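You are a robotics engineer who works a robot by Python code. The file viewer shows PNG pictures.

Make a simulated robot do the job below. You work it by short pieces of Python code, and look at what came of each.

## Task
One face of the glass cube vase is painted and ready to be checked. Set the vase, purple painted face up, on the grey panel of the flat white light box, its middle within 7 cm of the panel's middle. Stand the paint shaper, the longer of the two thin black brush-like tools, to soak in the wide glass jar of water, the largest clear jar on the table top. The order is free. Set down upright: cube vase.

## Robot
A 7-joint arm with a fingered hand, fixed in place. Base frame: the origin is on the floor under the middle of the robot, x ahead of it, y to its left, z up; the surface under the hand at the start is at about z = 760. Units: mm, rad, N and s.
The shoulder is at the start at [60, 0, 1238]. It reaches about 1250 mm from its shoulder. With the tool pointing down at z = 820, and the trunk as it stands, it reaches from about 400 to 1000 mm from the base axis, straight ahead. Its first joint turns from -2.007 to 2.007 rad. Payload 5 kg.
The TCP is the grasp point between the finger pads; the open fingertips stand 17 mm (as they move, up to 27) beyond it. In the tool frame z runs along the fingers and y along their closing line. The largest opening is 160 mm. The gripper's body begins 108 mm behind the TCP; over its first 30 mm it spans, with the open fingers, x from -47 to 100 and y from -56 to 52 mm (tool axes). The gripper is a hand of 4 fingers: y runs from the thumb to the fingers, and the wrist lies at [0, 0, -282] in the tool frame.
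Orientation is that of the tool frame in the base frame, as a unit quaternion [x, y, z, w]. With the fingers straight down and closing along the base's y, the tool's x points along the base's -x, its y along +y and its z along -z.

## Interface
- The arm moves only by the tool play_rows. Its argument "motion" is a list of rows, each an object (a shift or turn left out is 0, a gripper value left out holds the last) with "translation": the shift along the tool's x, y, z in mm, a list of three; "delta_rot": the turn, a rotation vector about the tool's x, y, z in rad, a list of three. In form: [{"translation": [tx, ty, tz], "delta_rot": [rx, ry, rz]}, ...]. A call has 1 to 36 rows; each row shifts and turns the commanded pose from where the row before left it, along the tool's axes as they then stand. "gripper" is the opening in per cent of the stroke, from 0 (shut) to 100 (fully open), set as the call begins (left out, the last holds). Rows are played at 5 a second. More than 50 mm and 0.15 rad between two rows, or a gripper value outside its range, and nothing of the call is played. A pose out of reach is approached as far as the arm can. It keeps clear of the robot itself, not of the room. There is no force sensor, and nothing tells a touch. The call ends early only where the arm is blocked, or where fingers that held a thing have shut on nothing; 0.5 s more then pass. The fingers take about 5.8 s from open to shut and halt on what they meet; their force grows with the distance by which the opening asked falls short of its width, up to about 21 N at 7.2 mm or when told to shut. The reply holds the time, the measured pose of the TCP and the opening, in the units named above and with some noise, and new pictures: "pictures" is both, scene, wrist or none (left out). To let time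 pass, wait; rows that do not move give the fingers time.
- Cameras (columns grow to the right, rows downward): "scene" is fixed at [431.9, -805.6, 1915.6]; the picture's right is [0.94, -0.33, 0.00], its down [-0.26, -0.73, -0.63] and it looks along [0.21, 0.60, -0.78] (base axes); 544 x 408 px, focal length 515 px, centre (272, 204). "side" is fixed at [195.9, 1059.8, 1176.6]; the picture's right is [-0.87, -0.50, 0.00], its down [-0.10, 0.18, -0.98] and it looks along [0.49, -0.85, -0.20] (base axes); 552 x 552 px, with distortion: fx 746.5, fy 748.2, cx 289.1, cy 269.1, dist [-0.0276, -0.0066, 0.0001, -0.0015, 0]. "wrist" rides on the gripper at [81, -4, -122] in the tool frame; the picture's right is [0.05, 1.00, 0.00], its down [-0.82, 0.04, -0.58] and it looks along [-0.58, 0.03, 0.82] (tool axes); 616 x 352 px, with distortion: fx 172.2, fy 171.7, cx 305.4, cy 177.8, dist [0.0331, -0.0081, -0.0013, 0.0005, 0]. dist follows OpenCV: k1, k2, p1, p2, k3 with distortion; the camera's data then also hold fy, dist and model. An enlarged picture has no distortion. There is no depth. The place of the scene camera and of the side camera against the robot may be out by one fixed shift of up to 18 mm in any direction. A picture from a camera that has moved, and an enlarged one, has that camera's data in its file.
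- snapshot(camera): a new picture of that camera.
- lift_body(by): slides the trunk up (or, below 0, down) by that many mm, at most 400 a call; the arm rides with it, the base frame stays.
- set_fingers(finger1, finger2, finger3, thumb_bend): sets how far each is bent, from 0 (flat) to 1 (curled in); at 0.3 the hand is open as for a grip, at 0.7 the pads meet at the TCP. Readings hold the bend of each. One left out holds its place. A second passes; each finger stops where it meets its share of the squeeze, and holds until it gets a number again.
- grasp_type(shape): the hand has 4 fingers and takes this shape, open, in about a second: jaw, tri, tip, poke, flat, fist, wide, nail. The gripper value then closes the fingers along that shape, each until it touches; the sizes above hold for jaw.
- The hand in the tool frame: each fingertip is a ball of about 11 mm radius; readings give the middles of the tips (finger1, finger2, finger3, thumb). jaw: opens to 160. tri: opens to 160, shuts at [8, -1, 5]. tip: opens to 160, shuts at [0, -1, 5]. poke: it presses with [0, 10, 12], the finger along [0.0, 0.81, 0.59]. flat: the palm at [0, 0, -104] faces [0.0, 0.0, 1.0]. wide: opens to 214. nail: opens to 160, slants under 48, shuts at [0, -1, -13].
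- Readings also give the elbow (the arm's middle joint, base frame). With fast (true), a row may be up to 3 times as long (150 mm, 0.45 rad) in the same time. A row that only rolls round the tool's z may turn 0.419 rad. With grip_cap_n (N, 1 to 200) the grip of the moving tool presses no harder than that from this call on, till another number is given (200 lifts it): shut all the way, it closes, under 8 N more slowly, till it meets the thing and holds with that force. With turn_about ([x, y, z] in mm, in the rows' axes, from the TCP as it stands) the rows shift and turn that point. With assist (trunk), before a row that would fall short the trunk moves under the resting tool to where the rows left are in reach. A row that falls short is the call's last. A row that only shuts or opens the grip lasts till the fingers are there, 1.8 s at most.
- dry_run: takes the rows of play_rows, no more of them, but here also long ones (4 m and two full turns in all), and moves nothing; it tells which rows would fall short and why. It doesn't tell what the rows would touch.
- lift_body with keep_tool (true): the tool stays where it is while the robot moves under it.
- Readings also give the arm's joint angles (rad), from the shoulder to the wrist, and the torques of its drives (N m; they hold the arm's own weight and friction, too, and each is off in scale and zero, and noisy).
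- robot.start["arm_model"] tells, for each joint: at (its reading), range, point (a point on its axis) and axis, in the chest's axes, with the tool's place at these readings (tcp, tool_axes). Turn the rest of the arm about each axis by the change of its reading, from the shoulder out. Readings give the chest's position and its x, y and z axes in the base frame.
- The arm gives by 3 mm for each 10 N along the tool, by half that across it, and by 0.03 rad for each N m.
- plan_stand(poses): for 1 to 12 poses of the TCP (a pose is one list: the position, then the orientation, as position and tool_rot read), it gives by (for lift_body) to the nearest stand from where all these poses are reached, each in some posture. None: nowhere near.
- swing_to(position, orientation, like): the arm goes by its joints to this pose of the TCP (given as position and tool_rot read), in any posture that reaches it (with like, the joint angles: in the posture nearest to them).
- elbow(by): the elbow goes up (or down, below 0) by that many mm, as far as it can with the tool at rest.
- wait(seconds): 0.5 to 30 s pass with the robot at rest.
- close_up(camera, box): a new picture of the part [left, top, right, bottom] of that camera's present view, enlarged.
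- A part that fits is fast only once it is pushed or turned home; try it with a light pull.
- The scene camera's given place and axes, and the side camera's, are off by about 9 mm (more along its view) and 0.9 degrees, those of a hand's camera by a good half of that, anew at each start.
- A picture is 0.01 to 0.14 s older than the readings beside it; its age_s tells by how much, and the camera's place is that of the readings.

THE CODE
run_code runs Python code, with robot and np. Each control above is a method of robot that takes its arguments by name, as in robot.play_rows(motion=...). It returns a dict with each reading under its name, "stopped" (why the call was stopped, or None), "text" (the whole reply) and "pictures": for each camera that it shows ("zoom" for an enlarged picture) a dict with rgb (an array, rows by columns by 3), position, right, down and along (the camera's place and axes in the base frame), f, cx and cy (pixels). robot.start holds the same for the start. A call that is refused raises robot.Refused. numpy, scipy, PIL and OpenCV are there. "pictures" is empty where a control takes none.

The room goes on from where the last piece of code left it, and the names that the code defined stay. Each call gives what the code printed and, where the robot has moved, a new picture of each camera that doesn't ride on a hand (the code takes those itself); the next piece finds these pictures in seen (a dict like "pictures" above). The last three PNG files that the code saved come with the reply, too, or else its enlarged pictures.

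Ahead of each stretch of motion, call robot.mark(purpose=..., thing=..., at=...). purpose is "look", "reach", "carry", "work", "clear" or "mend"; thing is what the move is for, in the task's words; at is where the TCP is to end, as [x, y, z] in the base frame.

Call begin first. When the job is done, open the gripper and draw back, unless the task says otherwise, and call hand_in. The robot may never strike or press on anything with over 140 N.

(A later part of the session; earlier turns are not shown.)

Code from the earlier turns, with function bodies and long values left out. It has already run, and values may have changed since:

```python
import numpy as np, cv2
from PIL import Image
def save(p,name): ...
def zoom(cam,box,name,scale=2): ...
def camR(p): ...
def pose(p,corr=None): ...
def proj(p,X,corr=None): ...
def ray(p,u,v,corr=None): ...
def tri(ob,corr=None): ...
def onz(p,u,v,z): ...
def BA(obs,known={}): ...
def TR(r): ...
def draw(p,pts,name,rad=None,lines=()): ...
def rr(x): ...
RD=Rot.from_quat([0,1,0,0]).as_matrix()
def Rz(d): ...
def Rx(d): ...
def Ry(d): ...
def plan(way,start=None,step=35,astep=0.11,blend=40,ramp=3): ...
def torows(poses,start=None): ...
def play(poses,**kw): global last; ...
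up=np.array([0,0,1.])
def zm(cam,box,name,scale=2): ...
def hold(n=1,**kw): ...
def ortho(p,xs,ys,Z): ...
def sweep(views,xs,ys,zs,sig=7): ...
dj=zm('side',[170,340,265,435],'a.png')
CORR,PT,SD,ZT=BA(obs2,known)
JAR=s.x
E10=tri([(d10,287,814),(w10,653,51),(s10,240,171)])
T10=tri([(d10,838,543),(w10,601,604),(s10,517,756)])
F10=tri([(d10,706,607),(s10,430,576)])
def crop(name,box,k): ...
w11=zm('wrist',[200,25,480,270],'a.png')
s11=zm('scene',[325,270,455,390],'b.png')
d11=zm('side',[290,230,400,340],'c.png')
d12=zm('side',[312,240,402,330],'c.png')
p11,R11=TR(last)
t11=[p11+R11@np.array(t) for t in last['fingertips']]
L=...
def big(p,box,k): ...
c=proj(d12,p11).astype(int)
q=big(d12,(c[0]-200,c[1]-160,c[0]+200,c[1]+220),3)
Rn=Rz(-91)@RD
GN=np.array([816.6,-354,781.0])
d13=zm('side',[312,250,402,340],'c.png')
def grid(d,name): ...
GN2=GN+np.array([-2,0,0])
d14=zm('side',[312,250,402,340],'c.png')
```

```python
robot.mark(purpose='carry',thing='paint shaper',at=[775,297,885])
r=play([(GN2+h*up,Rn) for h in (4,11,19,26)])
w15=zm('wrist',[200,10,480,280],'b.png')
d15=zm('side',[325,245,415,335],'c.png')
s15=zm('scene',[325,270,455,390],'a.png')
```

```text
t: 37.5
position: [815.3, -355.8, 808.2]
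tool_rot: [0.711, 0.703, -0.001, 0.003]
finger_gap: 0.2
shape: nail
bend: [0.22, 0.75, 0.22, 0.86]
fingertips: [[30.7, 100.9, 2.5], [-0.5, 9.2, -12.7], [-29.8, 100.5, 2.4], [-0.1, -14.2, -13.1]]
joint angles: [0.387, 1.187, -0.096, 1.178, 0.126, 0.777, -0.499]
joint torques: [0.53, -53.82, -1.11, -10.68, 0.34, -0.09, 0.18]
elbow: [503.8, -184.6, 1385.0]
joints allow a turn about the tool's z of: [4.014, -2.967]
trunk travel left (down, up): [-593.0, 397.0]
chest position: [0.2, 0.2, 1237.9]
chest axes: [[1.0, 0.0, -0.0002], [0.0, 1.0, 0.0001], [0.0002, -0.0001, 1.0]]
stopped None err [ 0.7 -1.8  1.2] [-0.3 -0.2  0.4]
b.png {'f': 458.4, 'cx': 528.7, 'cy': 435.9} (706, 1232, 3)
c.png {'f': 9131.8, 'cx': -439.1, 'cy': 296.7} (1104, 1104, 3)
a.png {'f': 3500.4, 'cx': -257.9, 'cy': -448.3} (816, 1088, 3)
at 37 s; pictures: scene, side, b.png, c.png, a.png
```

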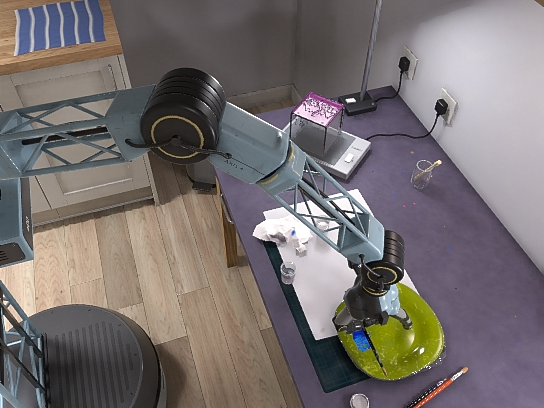

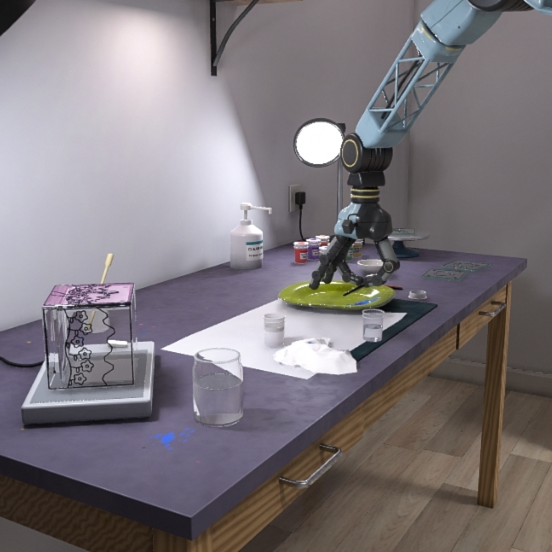

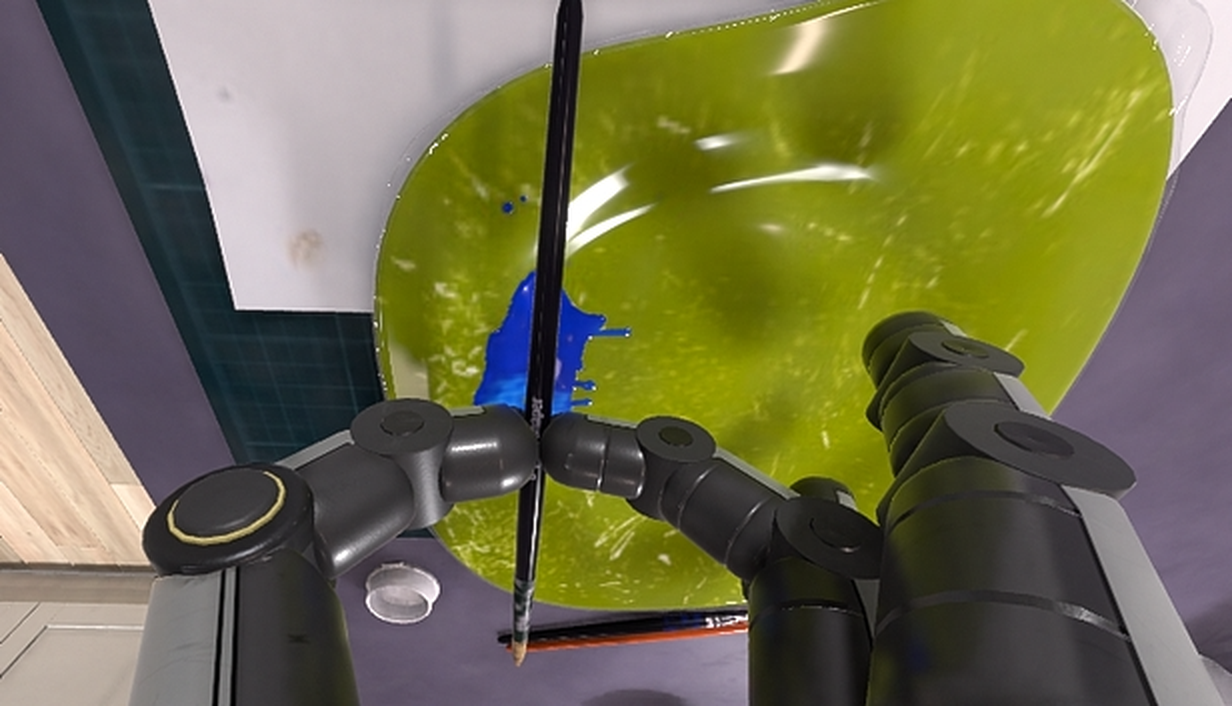

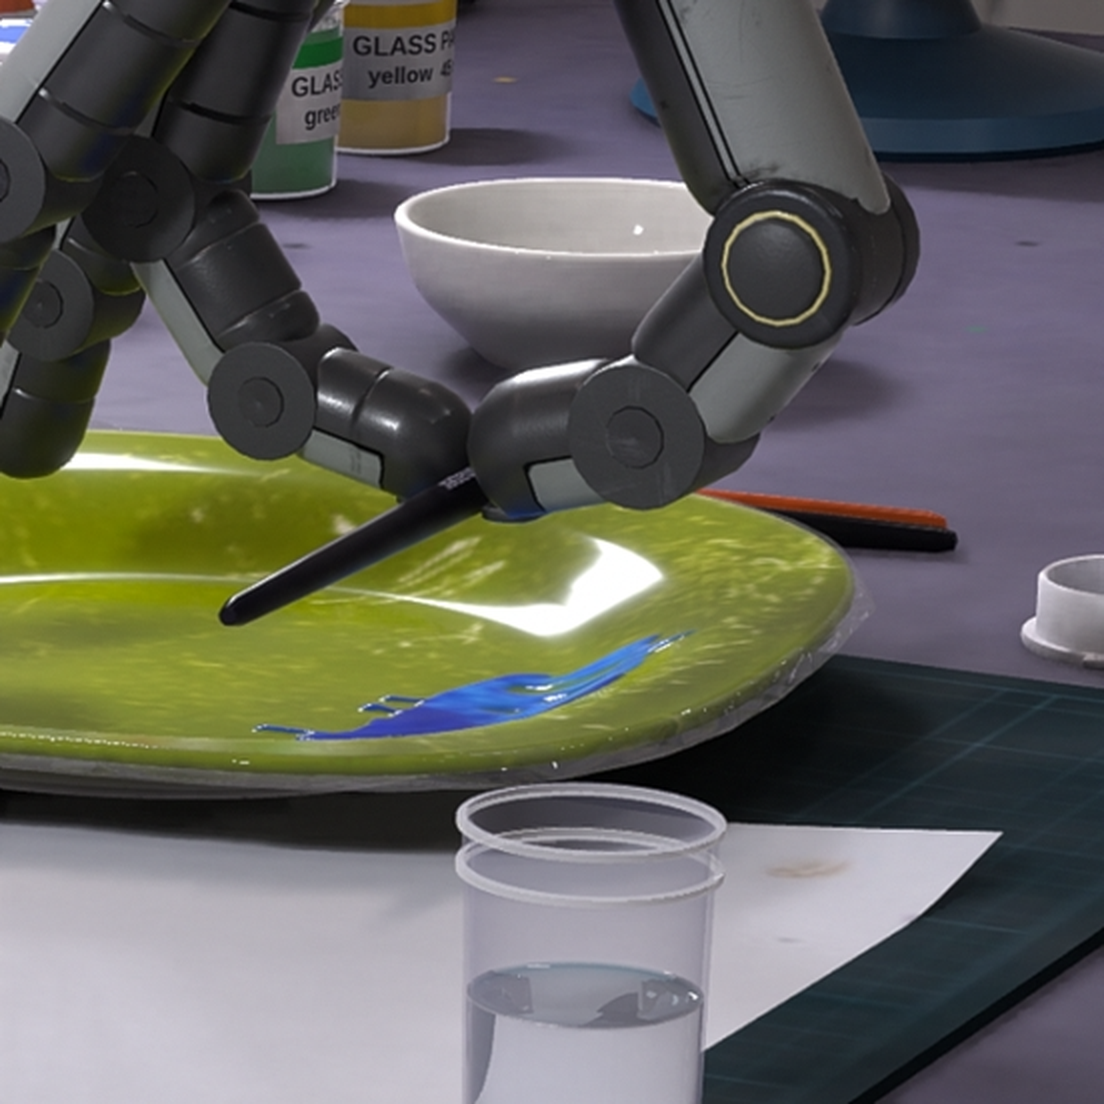

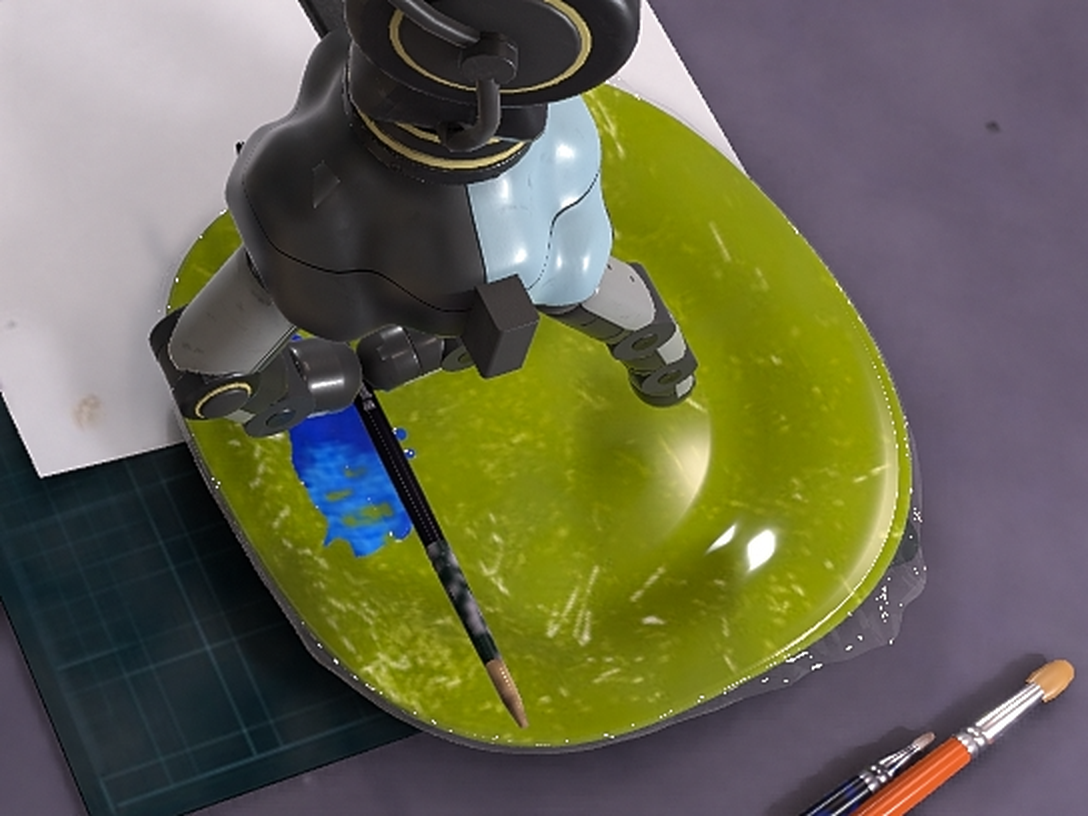

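```python
p15,R15=TR(last)
Xt,e=tri([(w15,519,667),(s15,524,727)]); TIP=(Xt-p15)@R15; print(Xt,TIP,e)
Xe,e=tri([(w15,571,-3),(d15,226,618),(s15,240,143)]); END=(Xe-p15)@R15; print(Xe,END,e,np.linalg.norm(Xe-Xt))
TIP=np.array([-130.,-1,-6.5])
PHI=50
def RJ(lean,phi=PHI): return Rz(phi-90)@Rx(90-lean)@Rz(-90)@RD
uphi=np.array([np.cos(np.radians(PHI)),np.sin(np.radians(PHI)),0])
JC=np.array([JAR[0],JAR[1],0])
def attip(t,R): return (np.array(t,float)-R@TIP,R)
W1=attip([818,-385,812],RJ(35,84))
W2=attip([790,-150,872],RJ(24,70))
W3=attip(JC+3*uphi+885*up,RJ(18))
W4=attip(JC+2*uphi+865*up,RJ(18))
W5=attip(JC-23*uphi+770*up,RJ(26))
for w in (W1,W2,W3,W4,W5): print(w[0],'wrist',w[0]-282*w[1][:,2],'f3',w[0]+w[1]@np.array([-30,125,-12]))
print(robot.dry_run(motion=torows([W1,W2,W3,W4,W5,(W5[0]-90*W5[1][:,2],W5[1])]))['text'])
```

```text
[ 812.9 -485.   816.3] [-129.2   -1.    -7.4] [0.5, 0.5]
[ 815.8 -258.9  810.9] [96.9 -0.5 -3.3] [0.6, 0.2, 0.6] 226.1891780485514
[ 827.3 -305.7  914.8] wrist [ 803.2 -535.4 1076.5] f3 [ 948.8 -345.6  897.1]
[811.1 -95.1 988.1] wrist [ 722.9 -337.2 1102.8] f3 [ 920.6 -159.6  965.6]
[ 783.6  310.  1006.6] wrist [ 611.2  104.5 1093.8] f3 [866.  213.8 981.8]
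[782.9 309.2 986.6] wrist [ 610.5  103.8 1073.8] f3 [865.4 213.  961.8]
[777.4 302.7 884. ] wrist [ 614.5  108.5 1007.6] f3 [857.8 204.  862.3]
every row is in reach
fingertips at the last pose, as now bent (base frame): [[813.0, 187.0, 949.0], [726.0, 227.0, 928.0], [796.0, 167.0, 895.0], [707.0, 240.0, 929.0]]
at 37 s; pictures: scene, side
```

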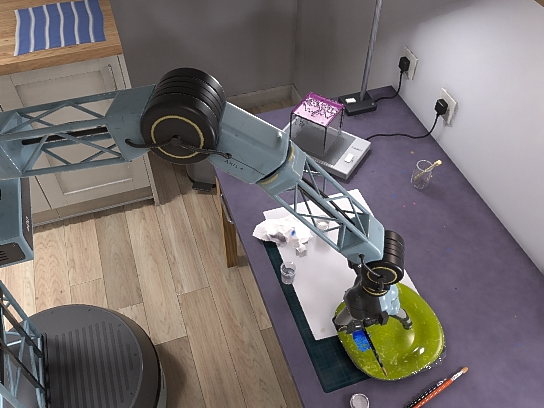

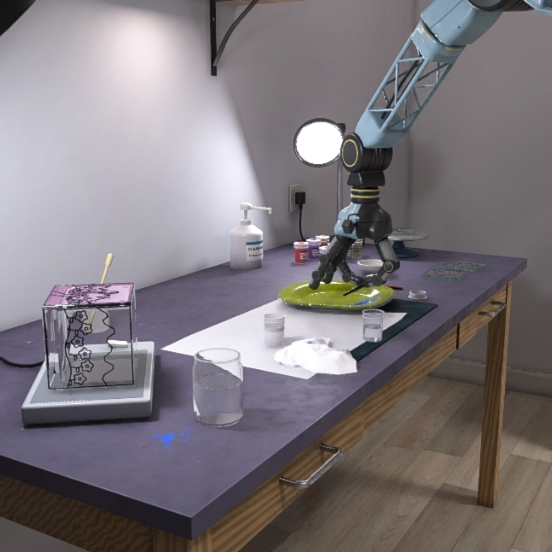

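```python
robot.mark(purpose='carry',thing='paint shaper',at=W5[0].tolist())
ps=plan([W1],step=30,astep=0.11,ramp=2); print(len(ps),[round((p+R@TIP)[2]) for p,R in ps])
r=play(ps)
w16=zm('wrist',[200,10,480,280],'b.png')
d16=zm('side',[290,170,440,320],'c.png')
```

```text
11 [813, 812, 810, 808, 807, 806, 806, 807, 809, 811, 812]
t: 40.2
position: [828.4, -304.1, 916.8]
tool_rot: [0.658, 0.595, 0.342, -0.31]
finger_gap: 0.1
shape: nail
bend: [0.22, 0.75, 0.22, 0.86]
fingertips: [[30.7, 100.9, 2.5], [-0.5, 9.2, -12.7], [-29.8, 100.5, 2.4], [-0.1, -14.2, -13.1]]
joint angles: [0.73, 1.422, 0.326, 0.705, 0.485, 1.555, -0.637]
joint torques: [1.37, -55.96, 6.3, -10.43, 1.77, 1.02, 0.14]
elbow: [443.3, -320.4, 1270.5]
joints allow a turn about the tool's z of: [3.84, -2.618]
trunk travel left (down, up): [-593.0, 397.0]
chest position: [0.1, 0.1, 1237.9]
chest axes: [[1.0, -0.0001, -0.0002], [0.0001, 1.0, 0.0002], [0.0002, -0.0002, 1.0]]
stopped None err [1.1 1.6 2. ] [-0.   0.1  0.3]
b.png {'f': 458.4, 'cx': 528.7, 'cy': 435.9} (706, 1232, 3)
c.png {'f': 5480.0, 'cx': -6.5, 'cy': 729.5} (1104, 1104, 3)
at 40 s; pictures: scene, side, b.png, c.png
```

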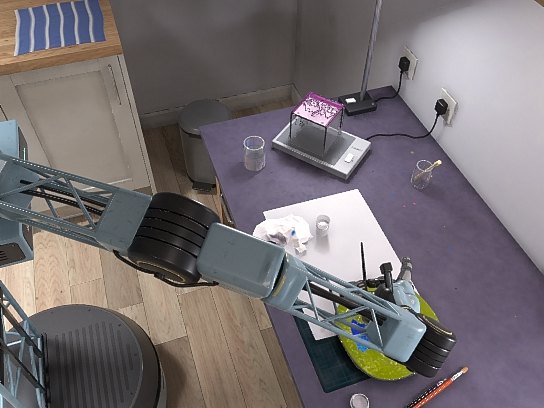

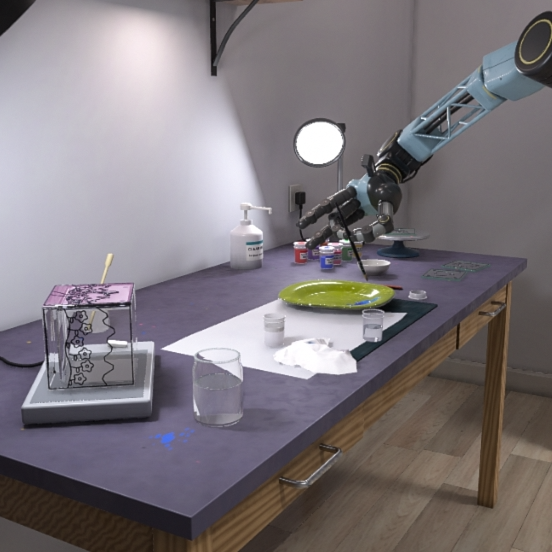

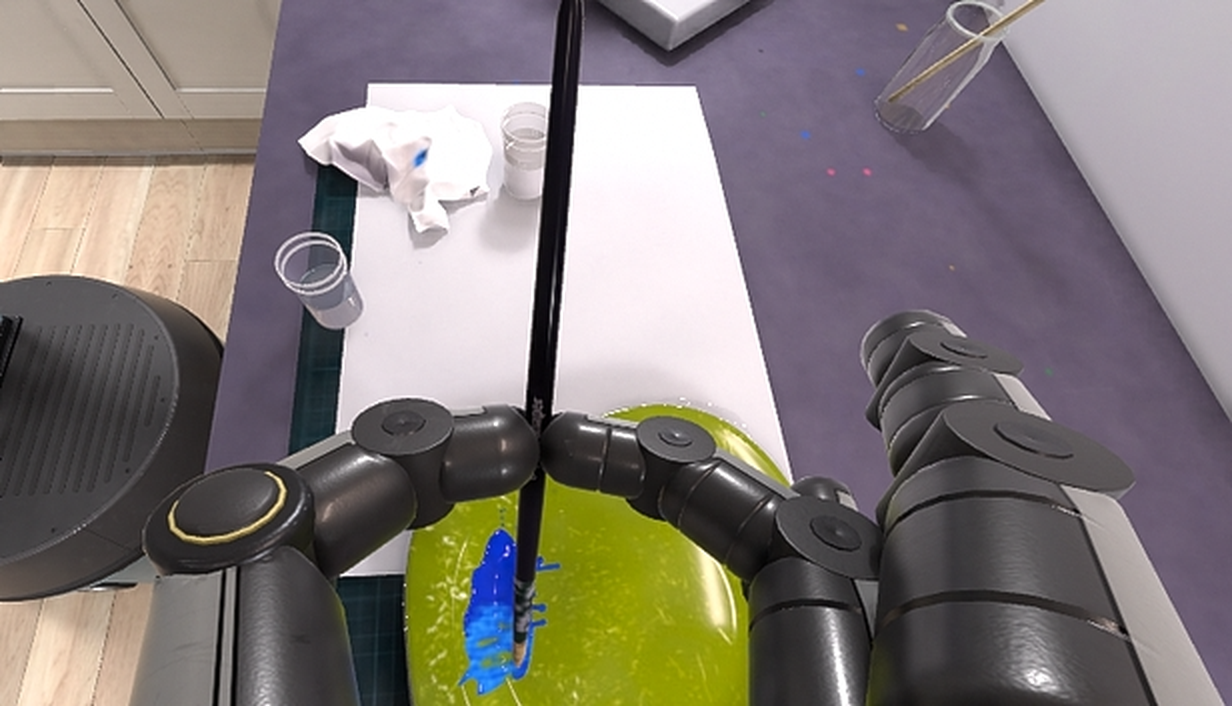

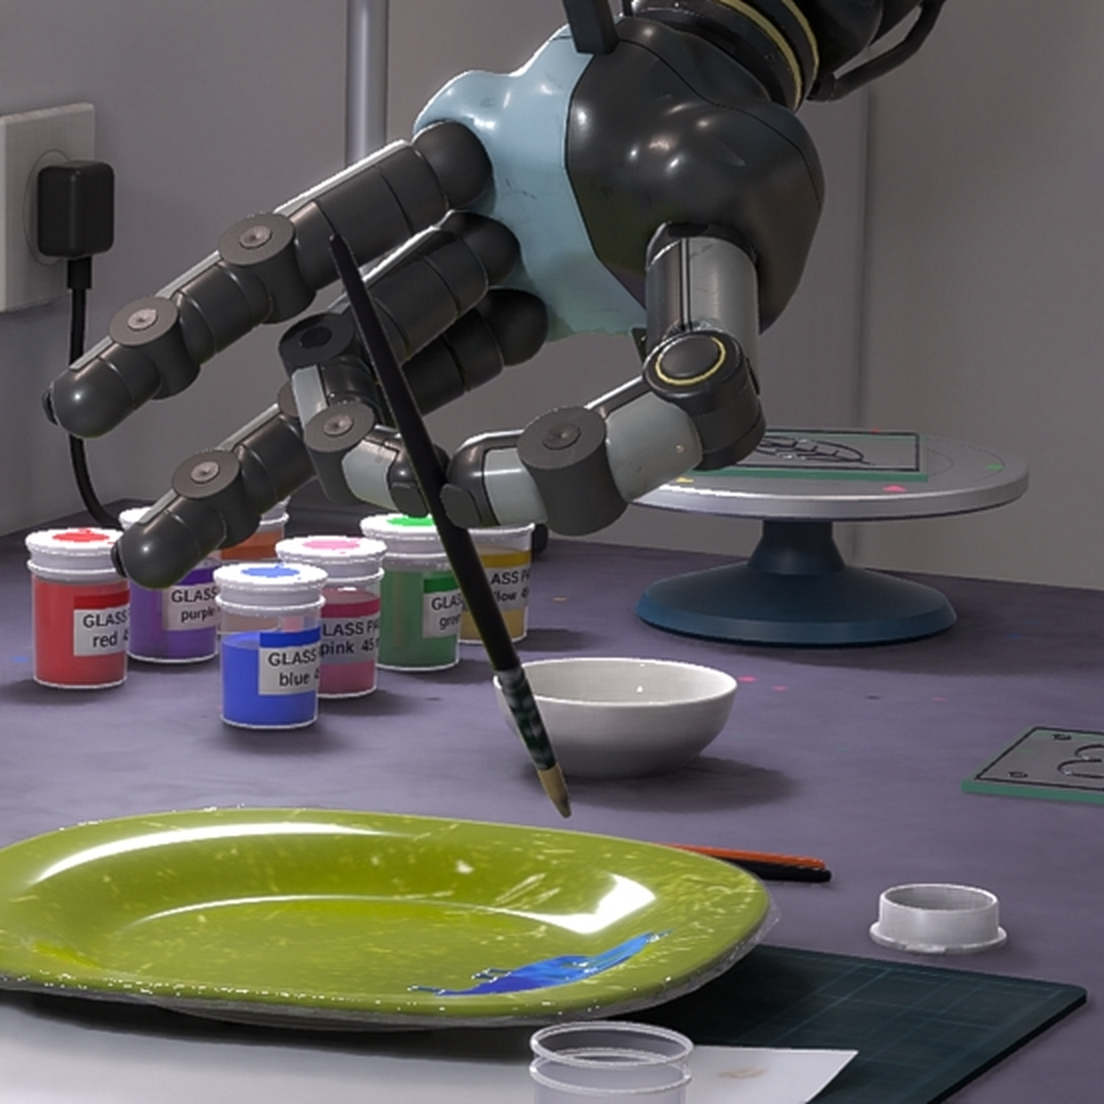

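```python
ps=plan([W2,W3,W4],step=38,astep=0.11,ramp=3,blend=50); print(len(ps),[(p+R@TIP).round().tolist() for p,R in ps])
r=play(ps)
w17=zm('wrist',[250,150,380,330],'b.png')
d17=zm('side',[140,280,295,435],'c.png')
s17=zm('scene',[200,70,320,180],'a.png')
```

```text
21 [[817.0, -378.0, 814.0], [815.0, -360.0, 818.0], [811.0, -332.0, 825.0], [806.0, -294.0, 835.0], [802.0, -256.0, 845.0], [797.0, -217.0, 855.0], [793.0, -178.0, 864.0], [789.0, -140.0, 870.0], [785.0, -102.0, 873.0], [782.0, -63.0, 875.0], [778.0, -25.0, 876.0], [775.0, 13.0, 877.0], [772.0, 51.0, 878.0], [768.0, 90.0, 879.0], [765.0, 128.0, 880.0], [762.0, 166.0, 882.0], [759.0, 205.0, 883.0], [756.0, 243.0, 884.0], [753.0, 270.0, 884.0], [753.0, 275.0, 872.0], [752.0, 274.0, 865.0]]
t: 45.0
position: [783.4, 309.2, 986.2]
tool_rot: [0.732, 0.343, 0.532, -0.25]
finger_gap: 0.1
shape: nail
bend: [0.22, 0.75, 0.22, 0.86]
fingertips: [[30.7, 100.9, 2.5], [-0.5, 9.2, -12.7], [-29.8, 100.5, 2.4], [-0.1, -14.2, -13.1]]
joint angles: [0.476, 1.15, 0.808, 2.021, 2.45, 0.634, -2.061]
joint torques: [0.79, -40.89, 15.08, -1.38, -0.22, 1.69, 0.04]
elbow: [490.4, -188.1, 1412.4]
joints allow a turn about the tool's z of: [5.76, -2.443]
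trunk travel left (down, up): [-593.0, 397.0]
chest position: [0.2, 0.3, 1237.4]
chest axes: [[1.0, 0.0001, -0.0002], [-0.0001, 1.0, 0.0], [0.0002, 0.0, 1.0]]
stopped None err [ 0.5 -0.  -0.4] [0.1 0.  0.3]
b.png {'f': 683.0, 'cx': 578.9, 'cy': 110.7} (706, 1232, 3)
c.png {'f': 5308.6, 'cx': 1061.7, 'cy': -75.7} (1104, 1104, 3)
a.png {'f': 3818.6, 'cx': 633.5, 'cy': 994.5} (816, 1088, 3)
at 45 s; pictures: scene, side, b.png, c.png, a.png
```

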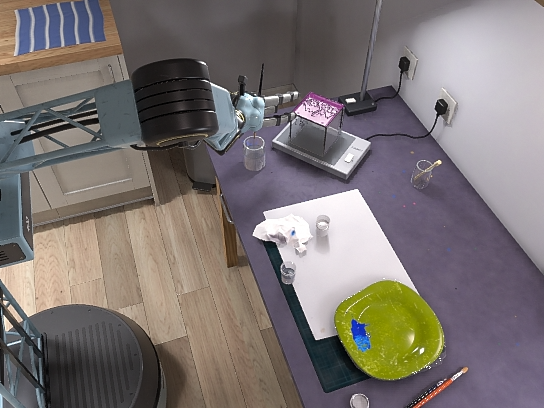

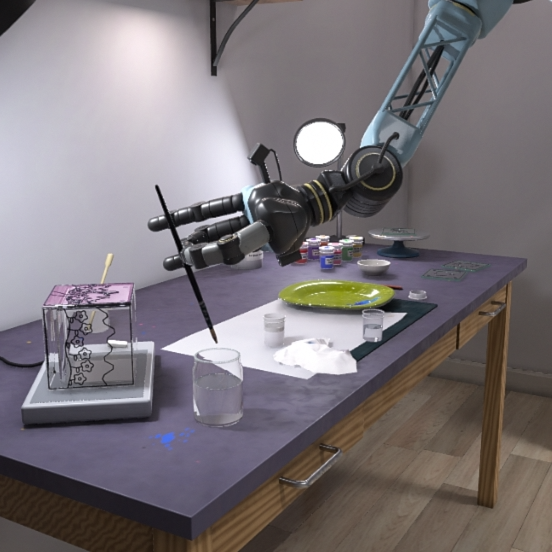

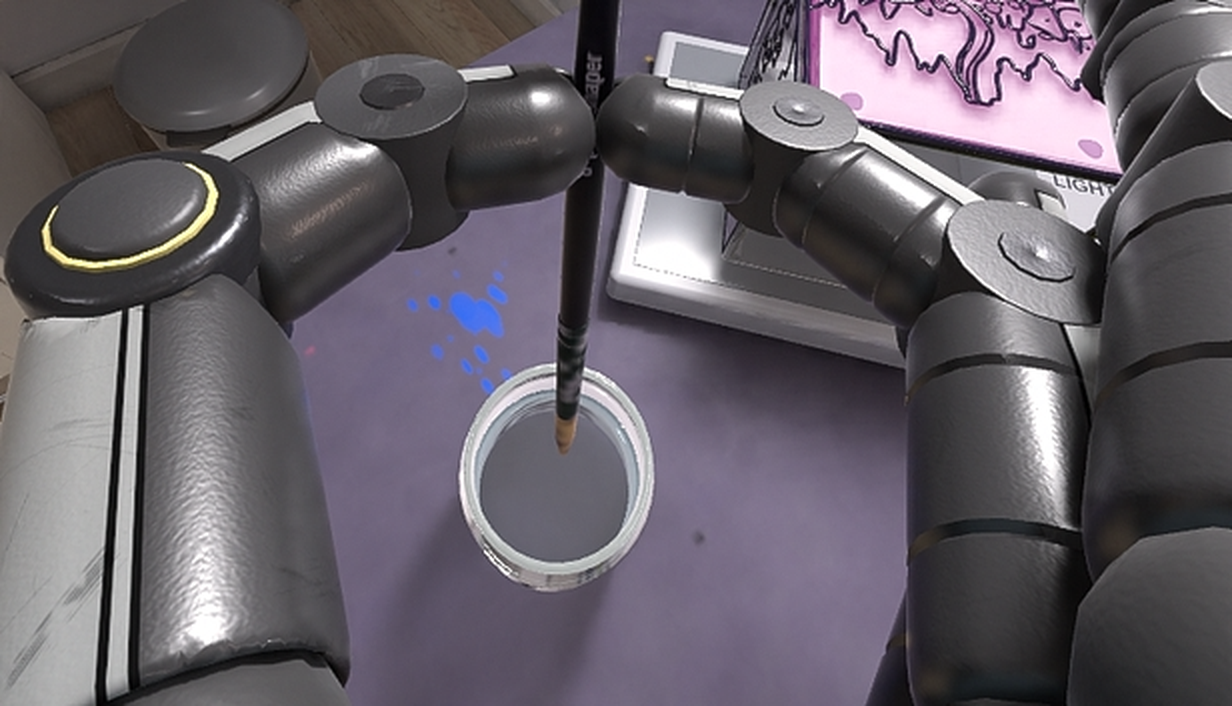

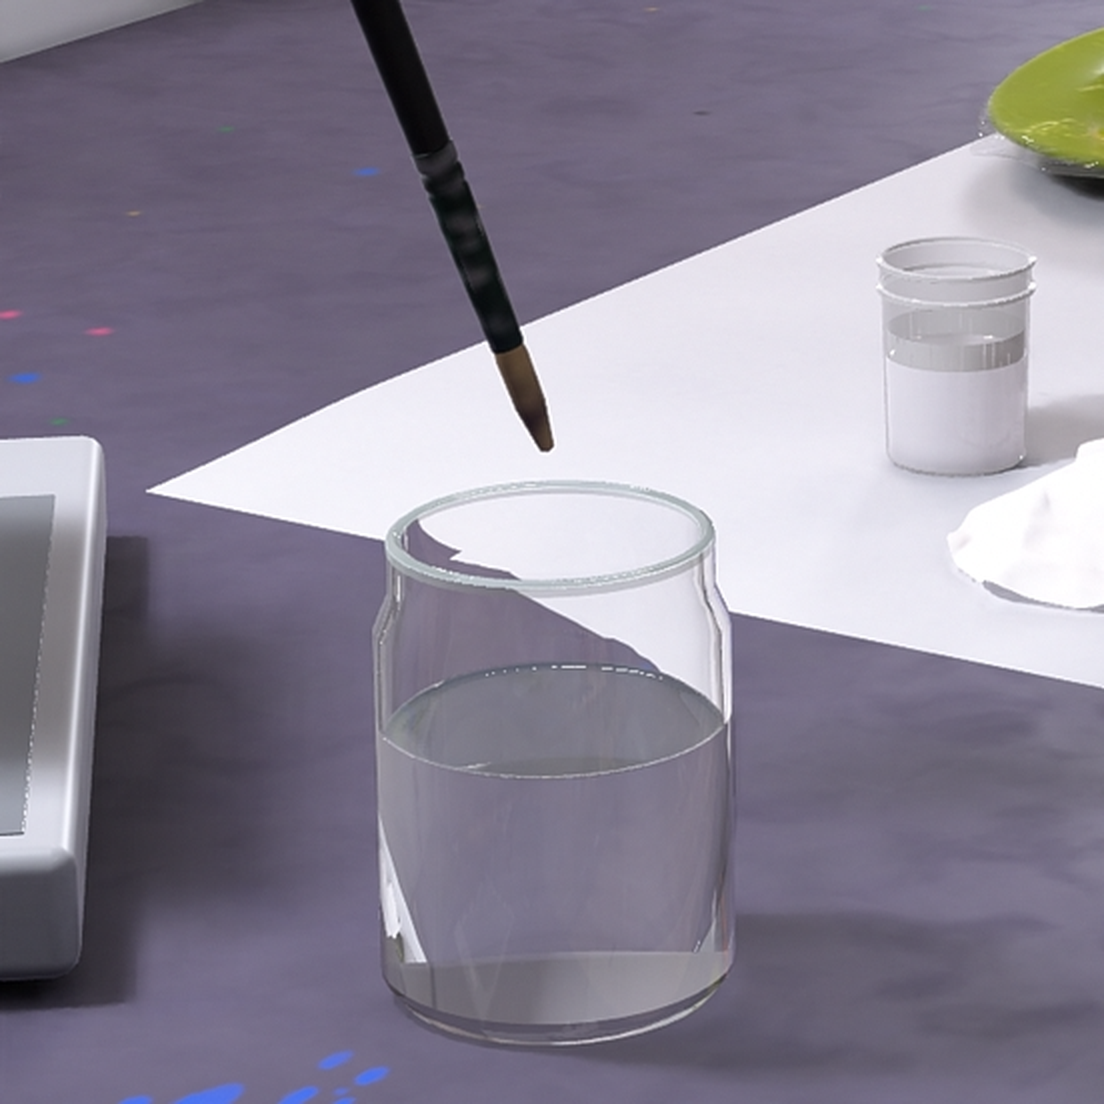

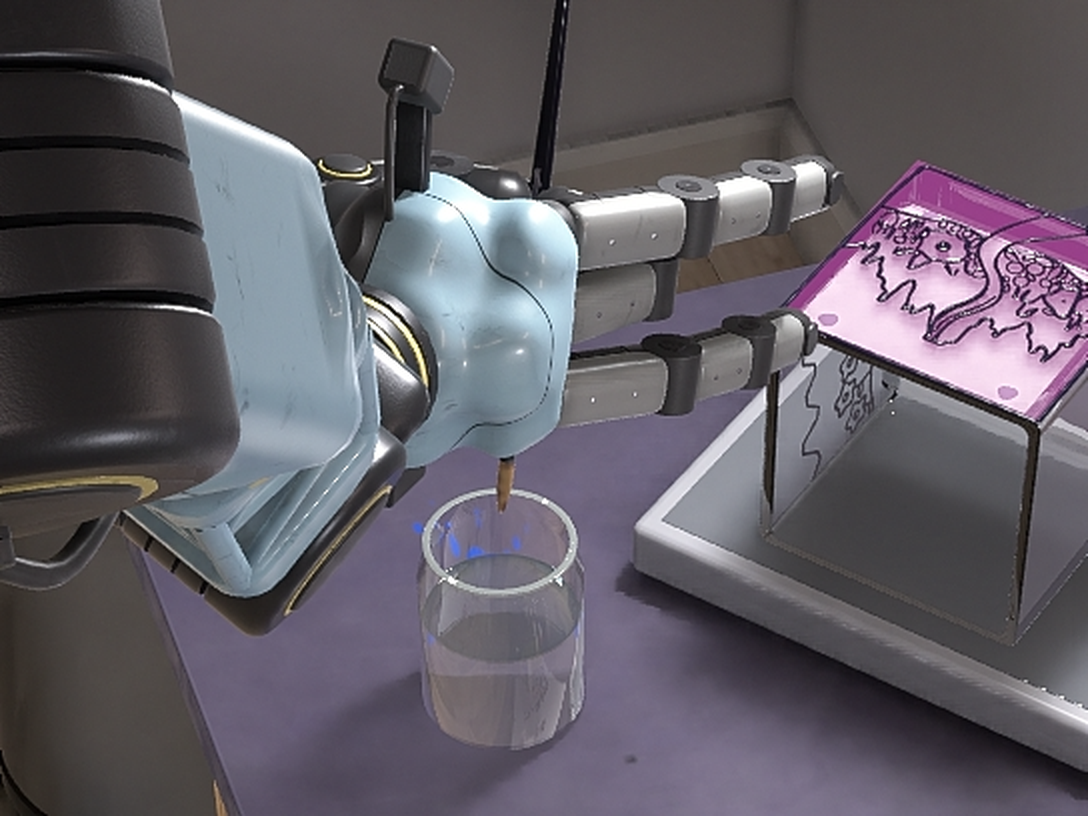

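```python
p17,R17=TR(last)
Xt,e=tri([(d17,547,451),(s17,502,513)]); print('tip',Xt,(Xt-p17)@R17,e, tri([(d17,547,451),(s17,502,513),(w17,563,455)]))
Xf,e=tri([(d17,435,155),(w17,573,327)]); print('fer',Xf,(Xf-p17)@R17,e)
d17b=zm('side',[110,170,300,360],'c.png')
print('rim by wrist',[np.round(np.linalg.norm(onz(w17,u,v,JAR[2])[:2]-JAR[:2]),1) for u,v in [(466,478),(643,482),(555,391),(552,575)]], np.mean([onz(w17,u,v,JAR[2]) for u,v in [(466,478),(643,482),(555,391),(552,575)]],0),JAR,ZT)
TIP=(Xt-p17)@R17; AX=np.array([0,-1,-5.5])-TIP; AX/=np.linalg.norm(AX); print(AX*100)
draw(d17b,[],'c.png',lines=[[Xt,Xt+227*R17@AX]])
th=np.linspace(0,2*np.pi,60)
circ=lambda r,z:np.c_[JAR[0]+r*np.cos(th),JAR[1]+r*np.sin(th),z+0*th]
draw(dj,[],'a.png',lines=[circ(28,JAR[2]),circ(31,ZT),circ(31,ZT+5)])
```

```text
tip [752.3 272.  865.8] [-129.5    0.1   -9. ] [0.3, 0.3] (array([752.2, 272.4, 865.8]), [0.4, 0.5, 0.4])
fer [765.  288.4 925.5] [-66.3  -0.8  -7.6] [0.1, 0.1]
c.png {'f': 4332.4, 'cx': 1040.9, 'cy': 576.3} (1104, 1104, 3)
rim by wrist [np.float64(30.4), np.float64(28.0), np.float64(23.6), np.float64(29.9)] [747.6 270.8 850.1] [751.1 272.8 850.1  31.5] 760.7213287739445
[100.   -0.8   2.7]
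at 45 s; pictures: c.png, a.png
```

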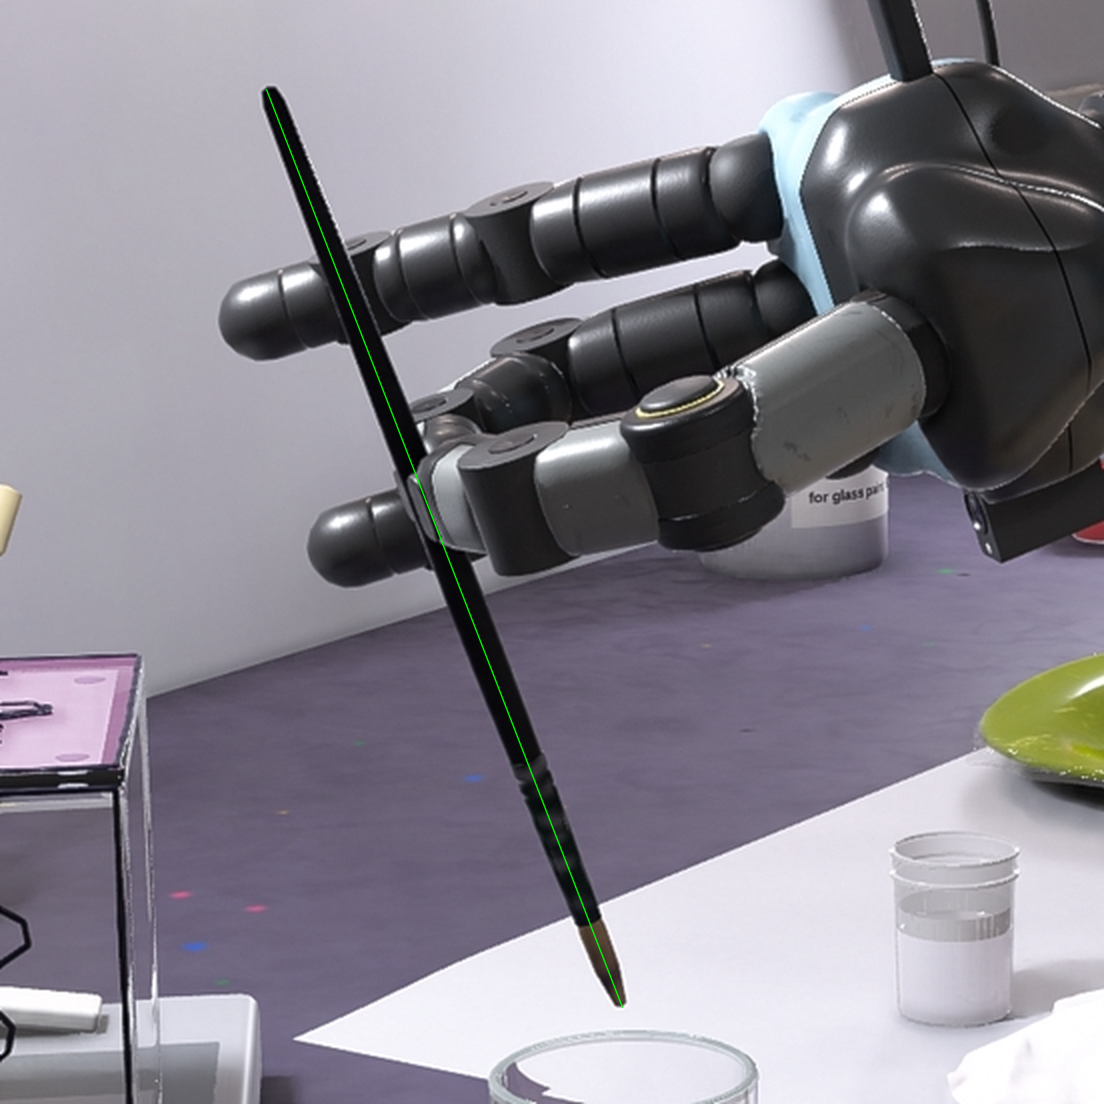

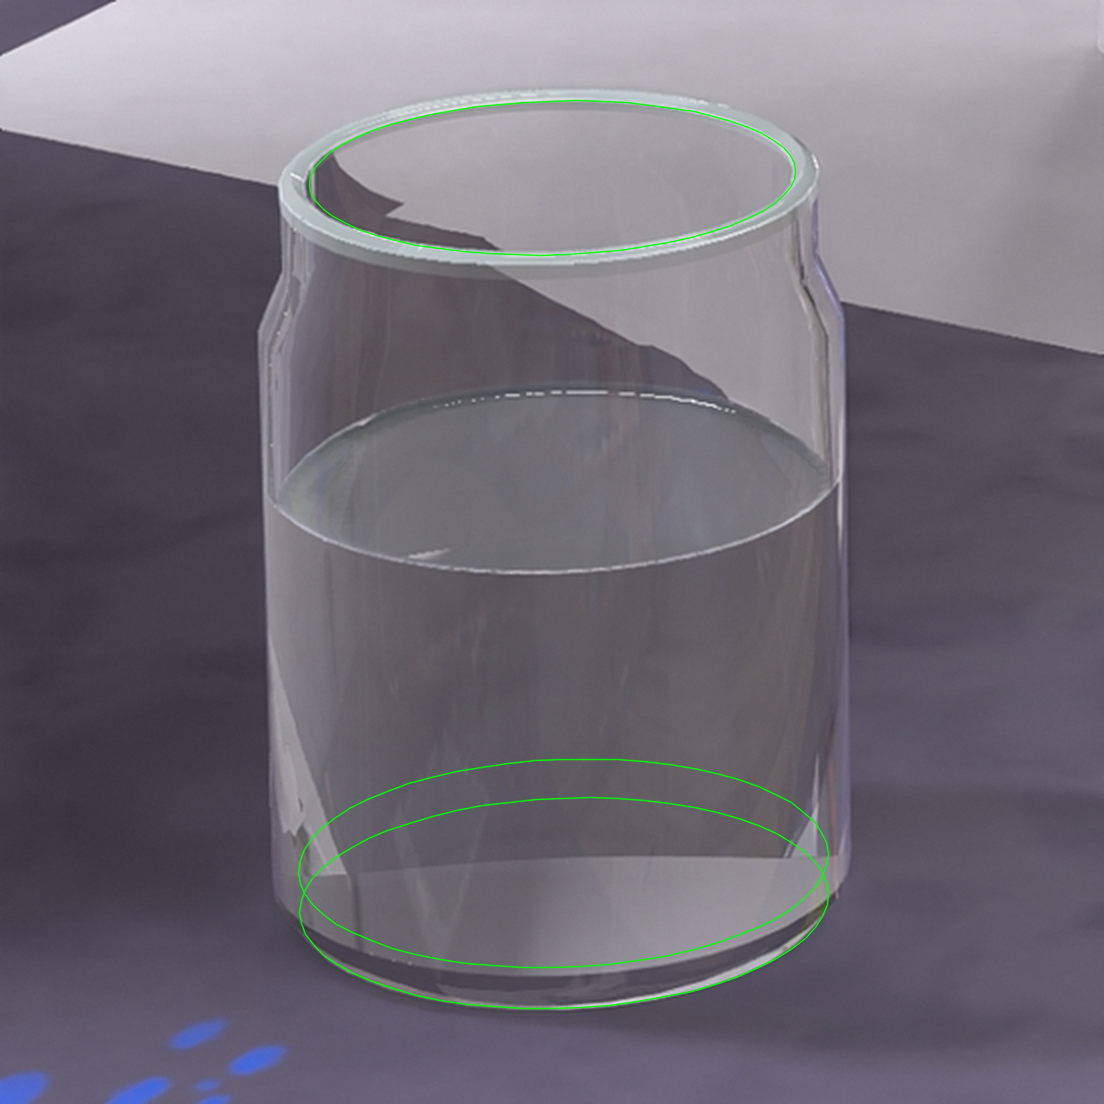

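```python
Wa=attip(JC-9*uphi+825*up,RJ(21.5)); W5=attip(JC-25*uphi+767.5*up,RJ(27.3))
robot.mark(purpose='carry',thing='paint shaper',at=W5[0].tolist())
ps=plan([Wa,W5],step=16,astep=0.05,ramp=3); print(len(ps))
r=play(ps)
p18,R18=TR(last); t=p18+R18@TIP; a=R18@AX; print('tip',t-JC,(t-JC)@uphi,'at rim',(t+a*(JAR[2]-t[2])/a[2]-JC)@uphi)
w18=zm('wrist',[250,150,380,330],'b.png')
d18=zm('side',[110,250,300,440],'c.png')
s18=zm('scene',[200,70,320,180],'a.png')
```

```text
11
t: 47.6
position: [778.8, 305.4, 878.6]
tool_rot: [0.773, 0.363, 0.472, -0.22]
finger_gap: 0.1
shape: nail
bend: [0.22, 0.75, 0.22, 0.86]
fingertips: [[30.7, 100.9, 2.5], [-0.5, 9.2, -12.7], [-29.8, 100.5, 2.4], [-0.1, -14.2, -13.1]]
joint angles: [0.374, 1.229, 0.686, 1.941, 2.517, 0.579, -2.11]
joint torques: [0.58, -42.68, 13.53, -1.14, -0.15, 1.51, 0.08]
elbow: [516.6, -149.9, 1376.4]
joints allow a turn about the tool's z of: [5.76, -2.618]
trunk travel left (down, up): [-593.0, 397.0]
chest position: [0.1, 0.2, 1237.9]
chest axes: [[1.0, 0.0, -0.0001], [0.0, 1.0, 0.0001], [0.0001, -0.0001, 1.0]]
stopped None err [0.5 0.1 0.2] [-0.1 -0.1  0.2]
tip [-15.1 -19.4 767.6] -24.513049480607236 at rim 20.823449835151813
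b.png {'f': 683.0, 'cx': 578.9, 'cy': 110.7} (706, 1232, 3)
c.png {'f': 4328.6, 'cx': 1040.5, 'cy': 112.3} (1104, 1104, 3)
a.png {'f': 3818.6, 'cx': 633.5, 'cy': 994.5} (816, 1088, 3)
at 48 s; pictures: scene, side, b.png, c.png, a.png
```

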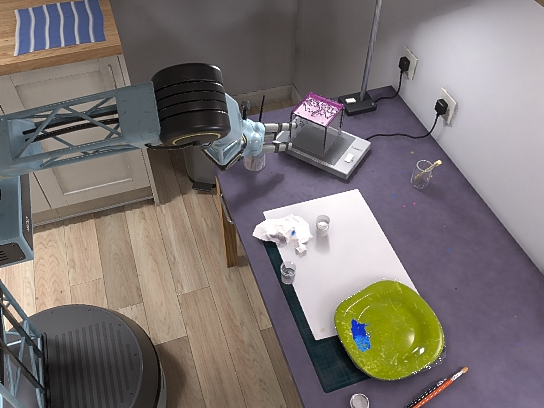

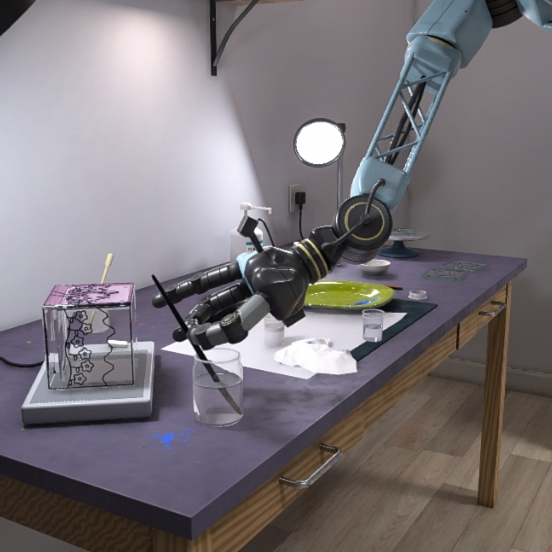

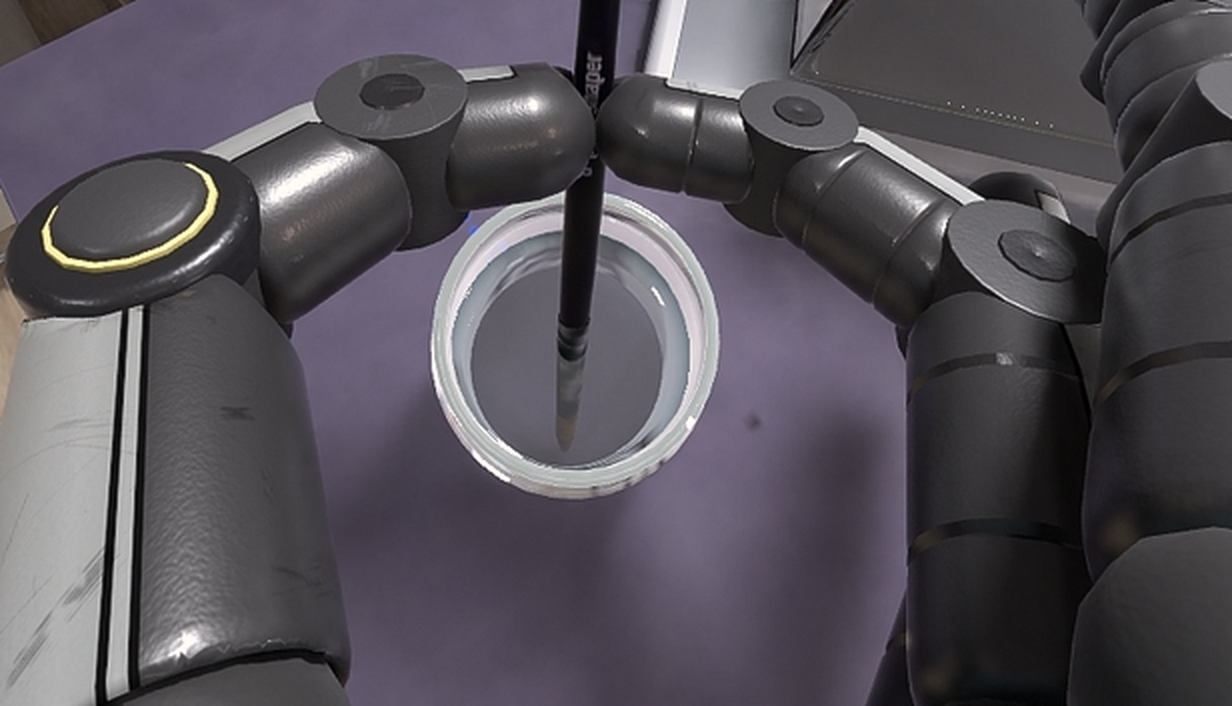

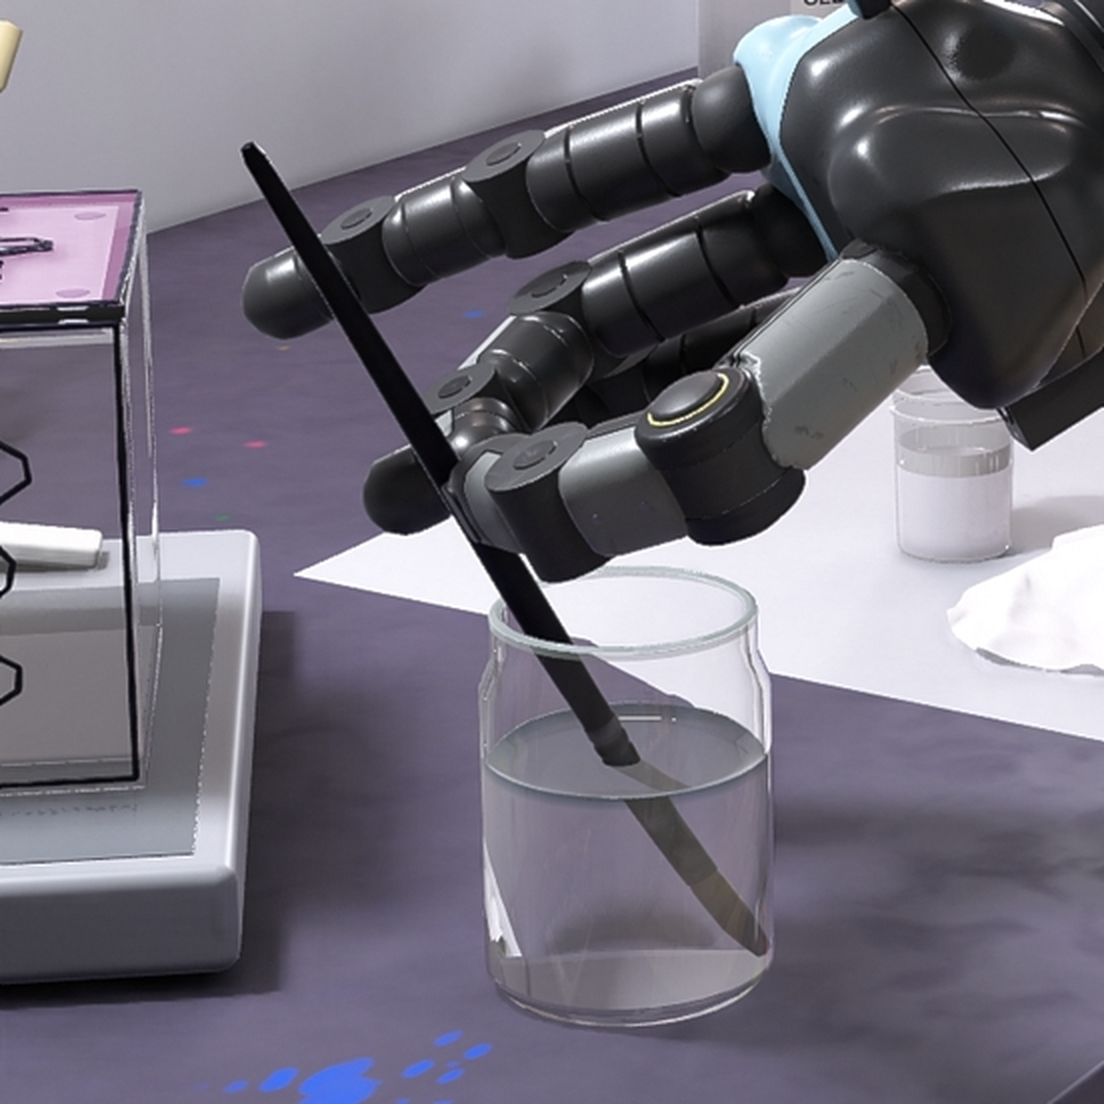

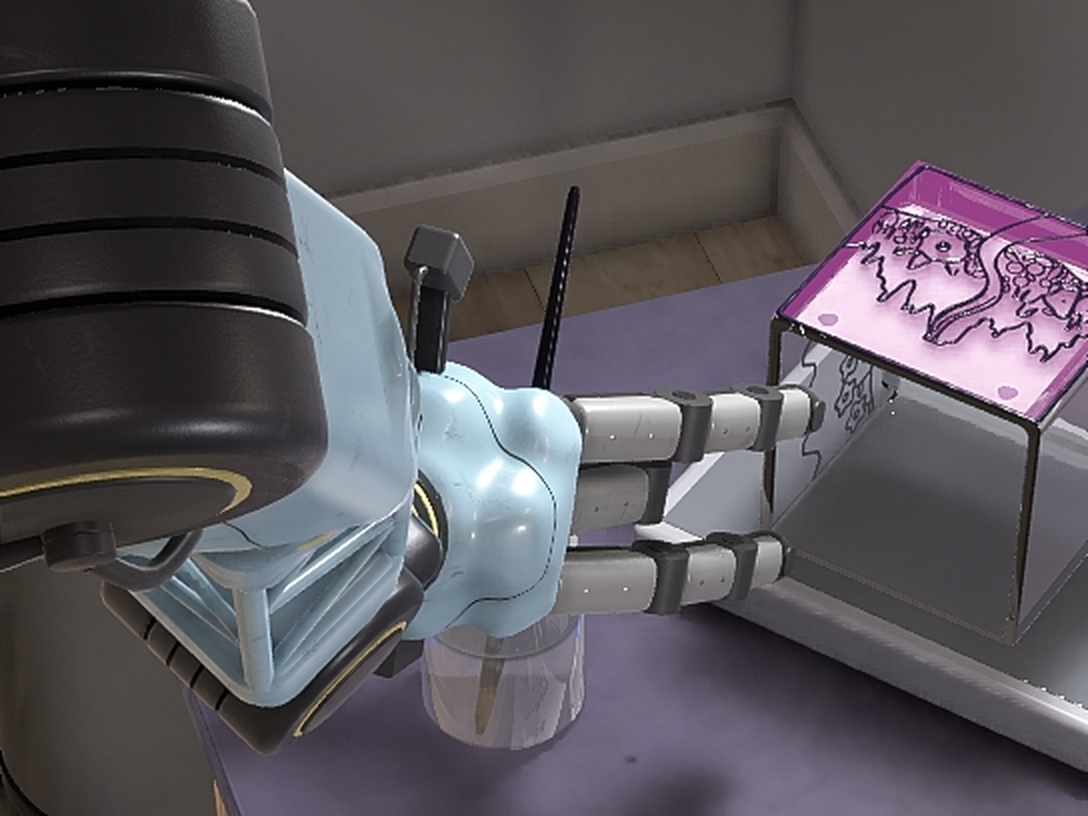

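```python
OUT=W5[0]-120*W5[1][:,2]+45*up
robot.mark(purpose='clear',thing='paint shaper',at=OUT.tolist())
r=hold(1,gripper=22)
w19=zm('wrist',[250,130,380,330],'b.png')
d19=zm('side',[110,250,300,440],'c.png')
```

```text
t: 49.4
position: [778.7, 304.3, 878.2]
tool_rot: [0.773, 0.362, 0.472, -0.22]
finger_gap: 34.9
shape: nail
bend: [0.02, 0.66, 0.02, 0.51]
fingertips: [[30.0, 123.3, -13.8], [-0.2, 27.8, -12.8], [-30.0, 124.4, -13.2], [0.3, -30.2, -13.9]]
joint angles: [0.375, 1.227, 0.684, 1.941, 2.517, 0.581, -2.108]
joint torques: [1.07, -42.63, 13.58, -0.91, -0.15, 1.55, -0.01]
elbow: [515.3, -149.2, 1375.2]
joints allow a turn about the tool's z of: [5.76, -2.618]
trunk travel left (down, up): [-593.0, 397.0]
chest position: [0.1, 0.4, 1237.9]
chest axes: [[1.0, 0.0, -0.0001], [0.0, 1.0, -0.0001], [0.0001, 0.0001, 1.0]]
stopped None err [ 0.4 -1.  -0.2] [-0.  -0.1  0.1]
b.png {'f': 614.2, 'cx': 582.7, 'cy': 170.7} (706, 1232, 3)
c.png {'f': 4328.6, 'cx': 1040.5, 'cy': 112.3} (1104, 1104, 3)
at 49 s; pictures: scene, side, b.png, c.png
```

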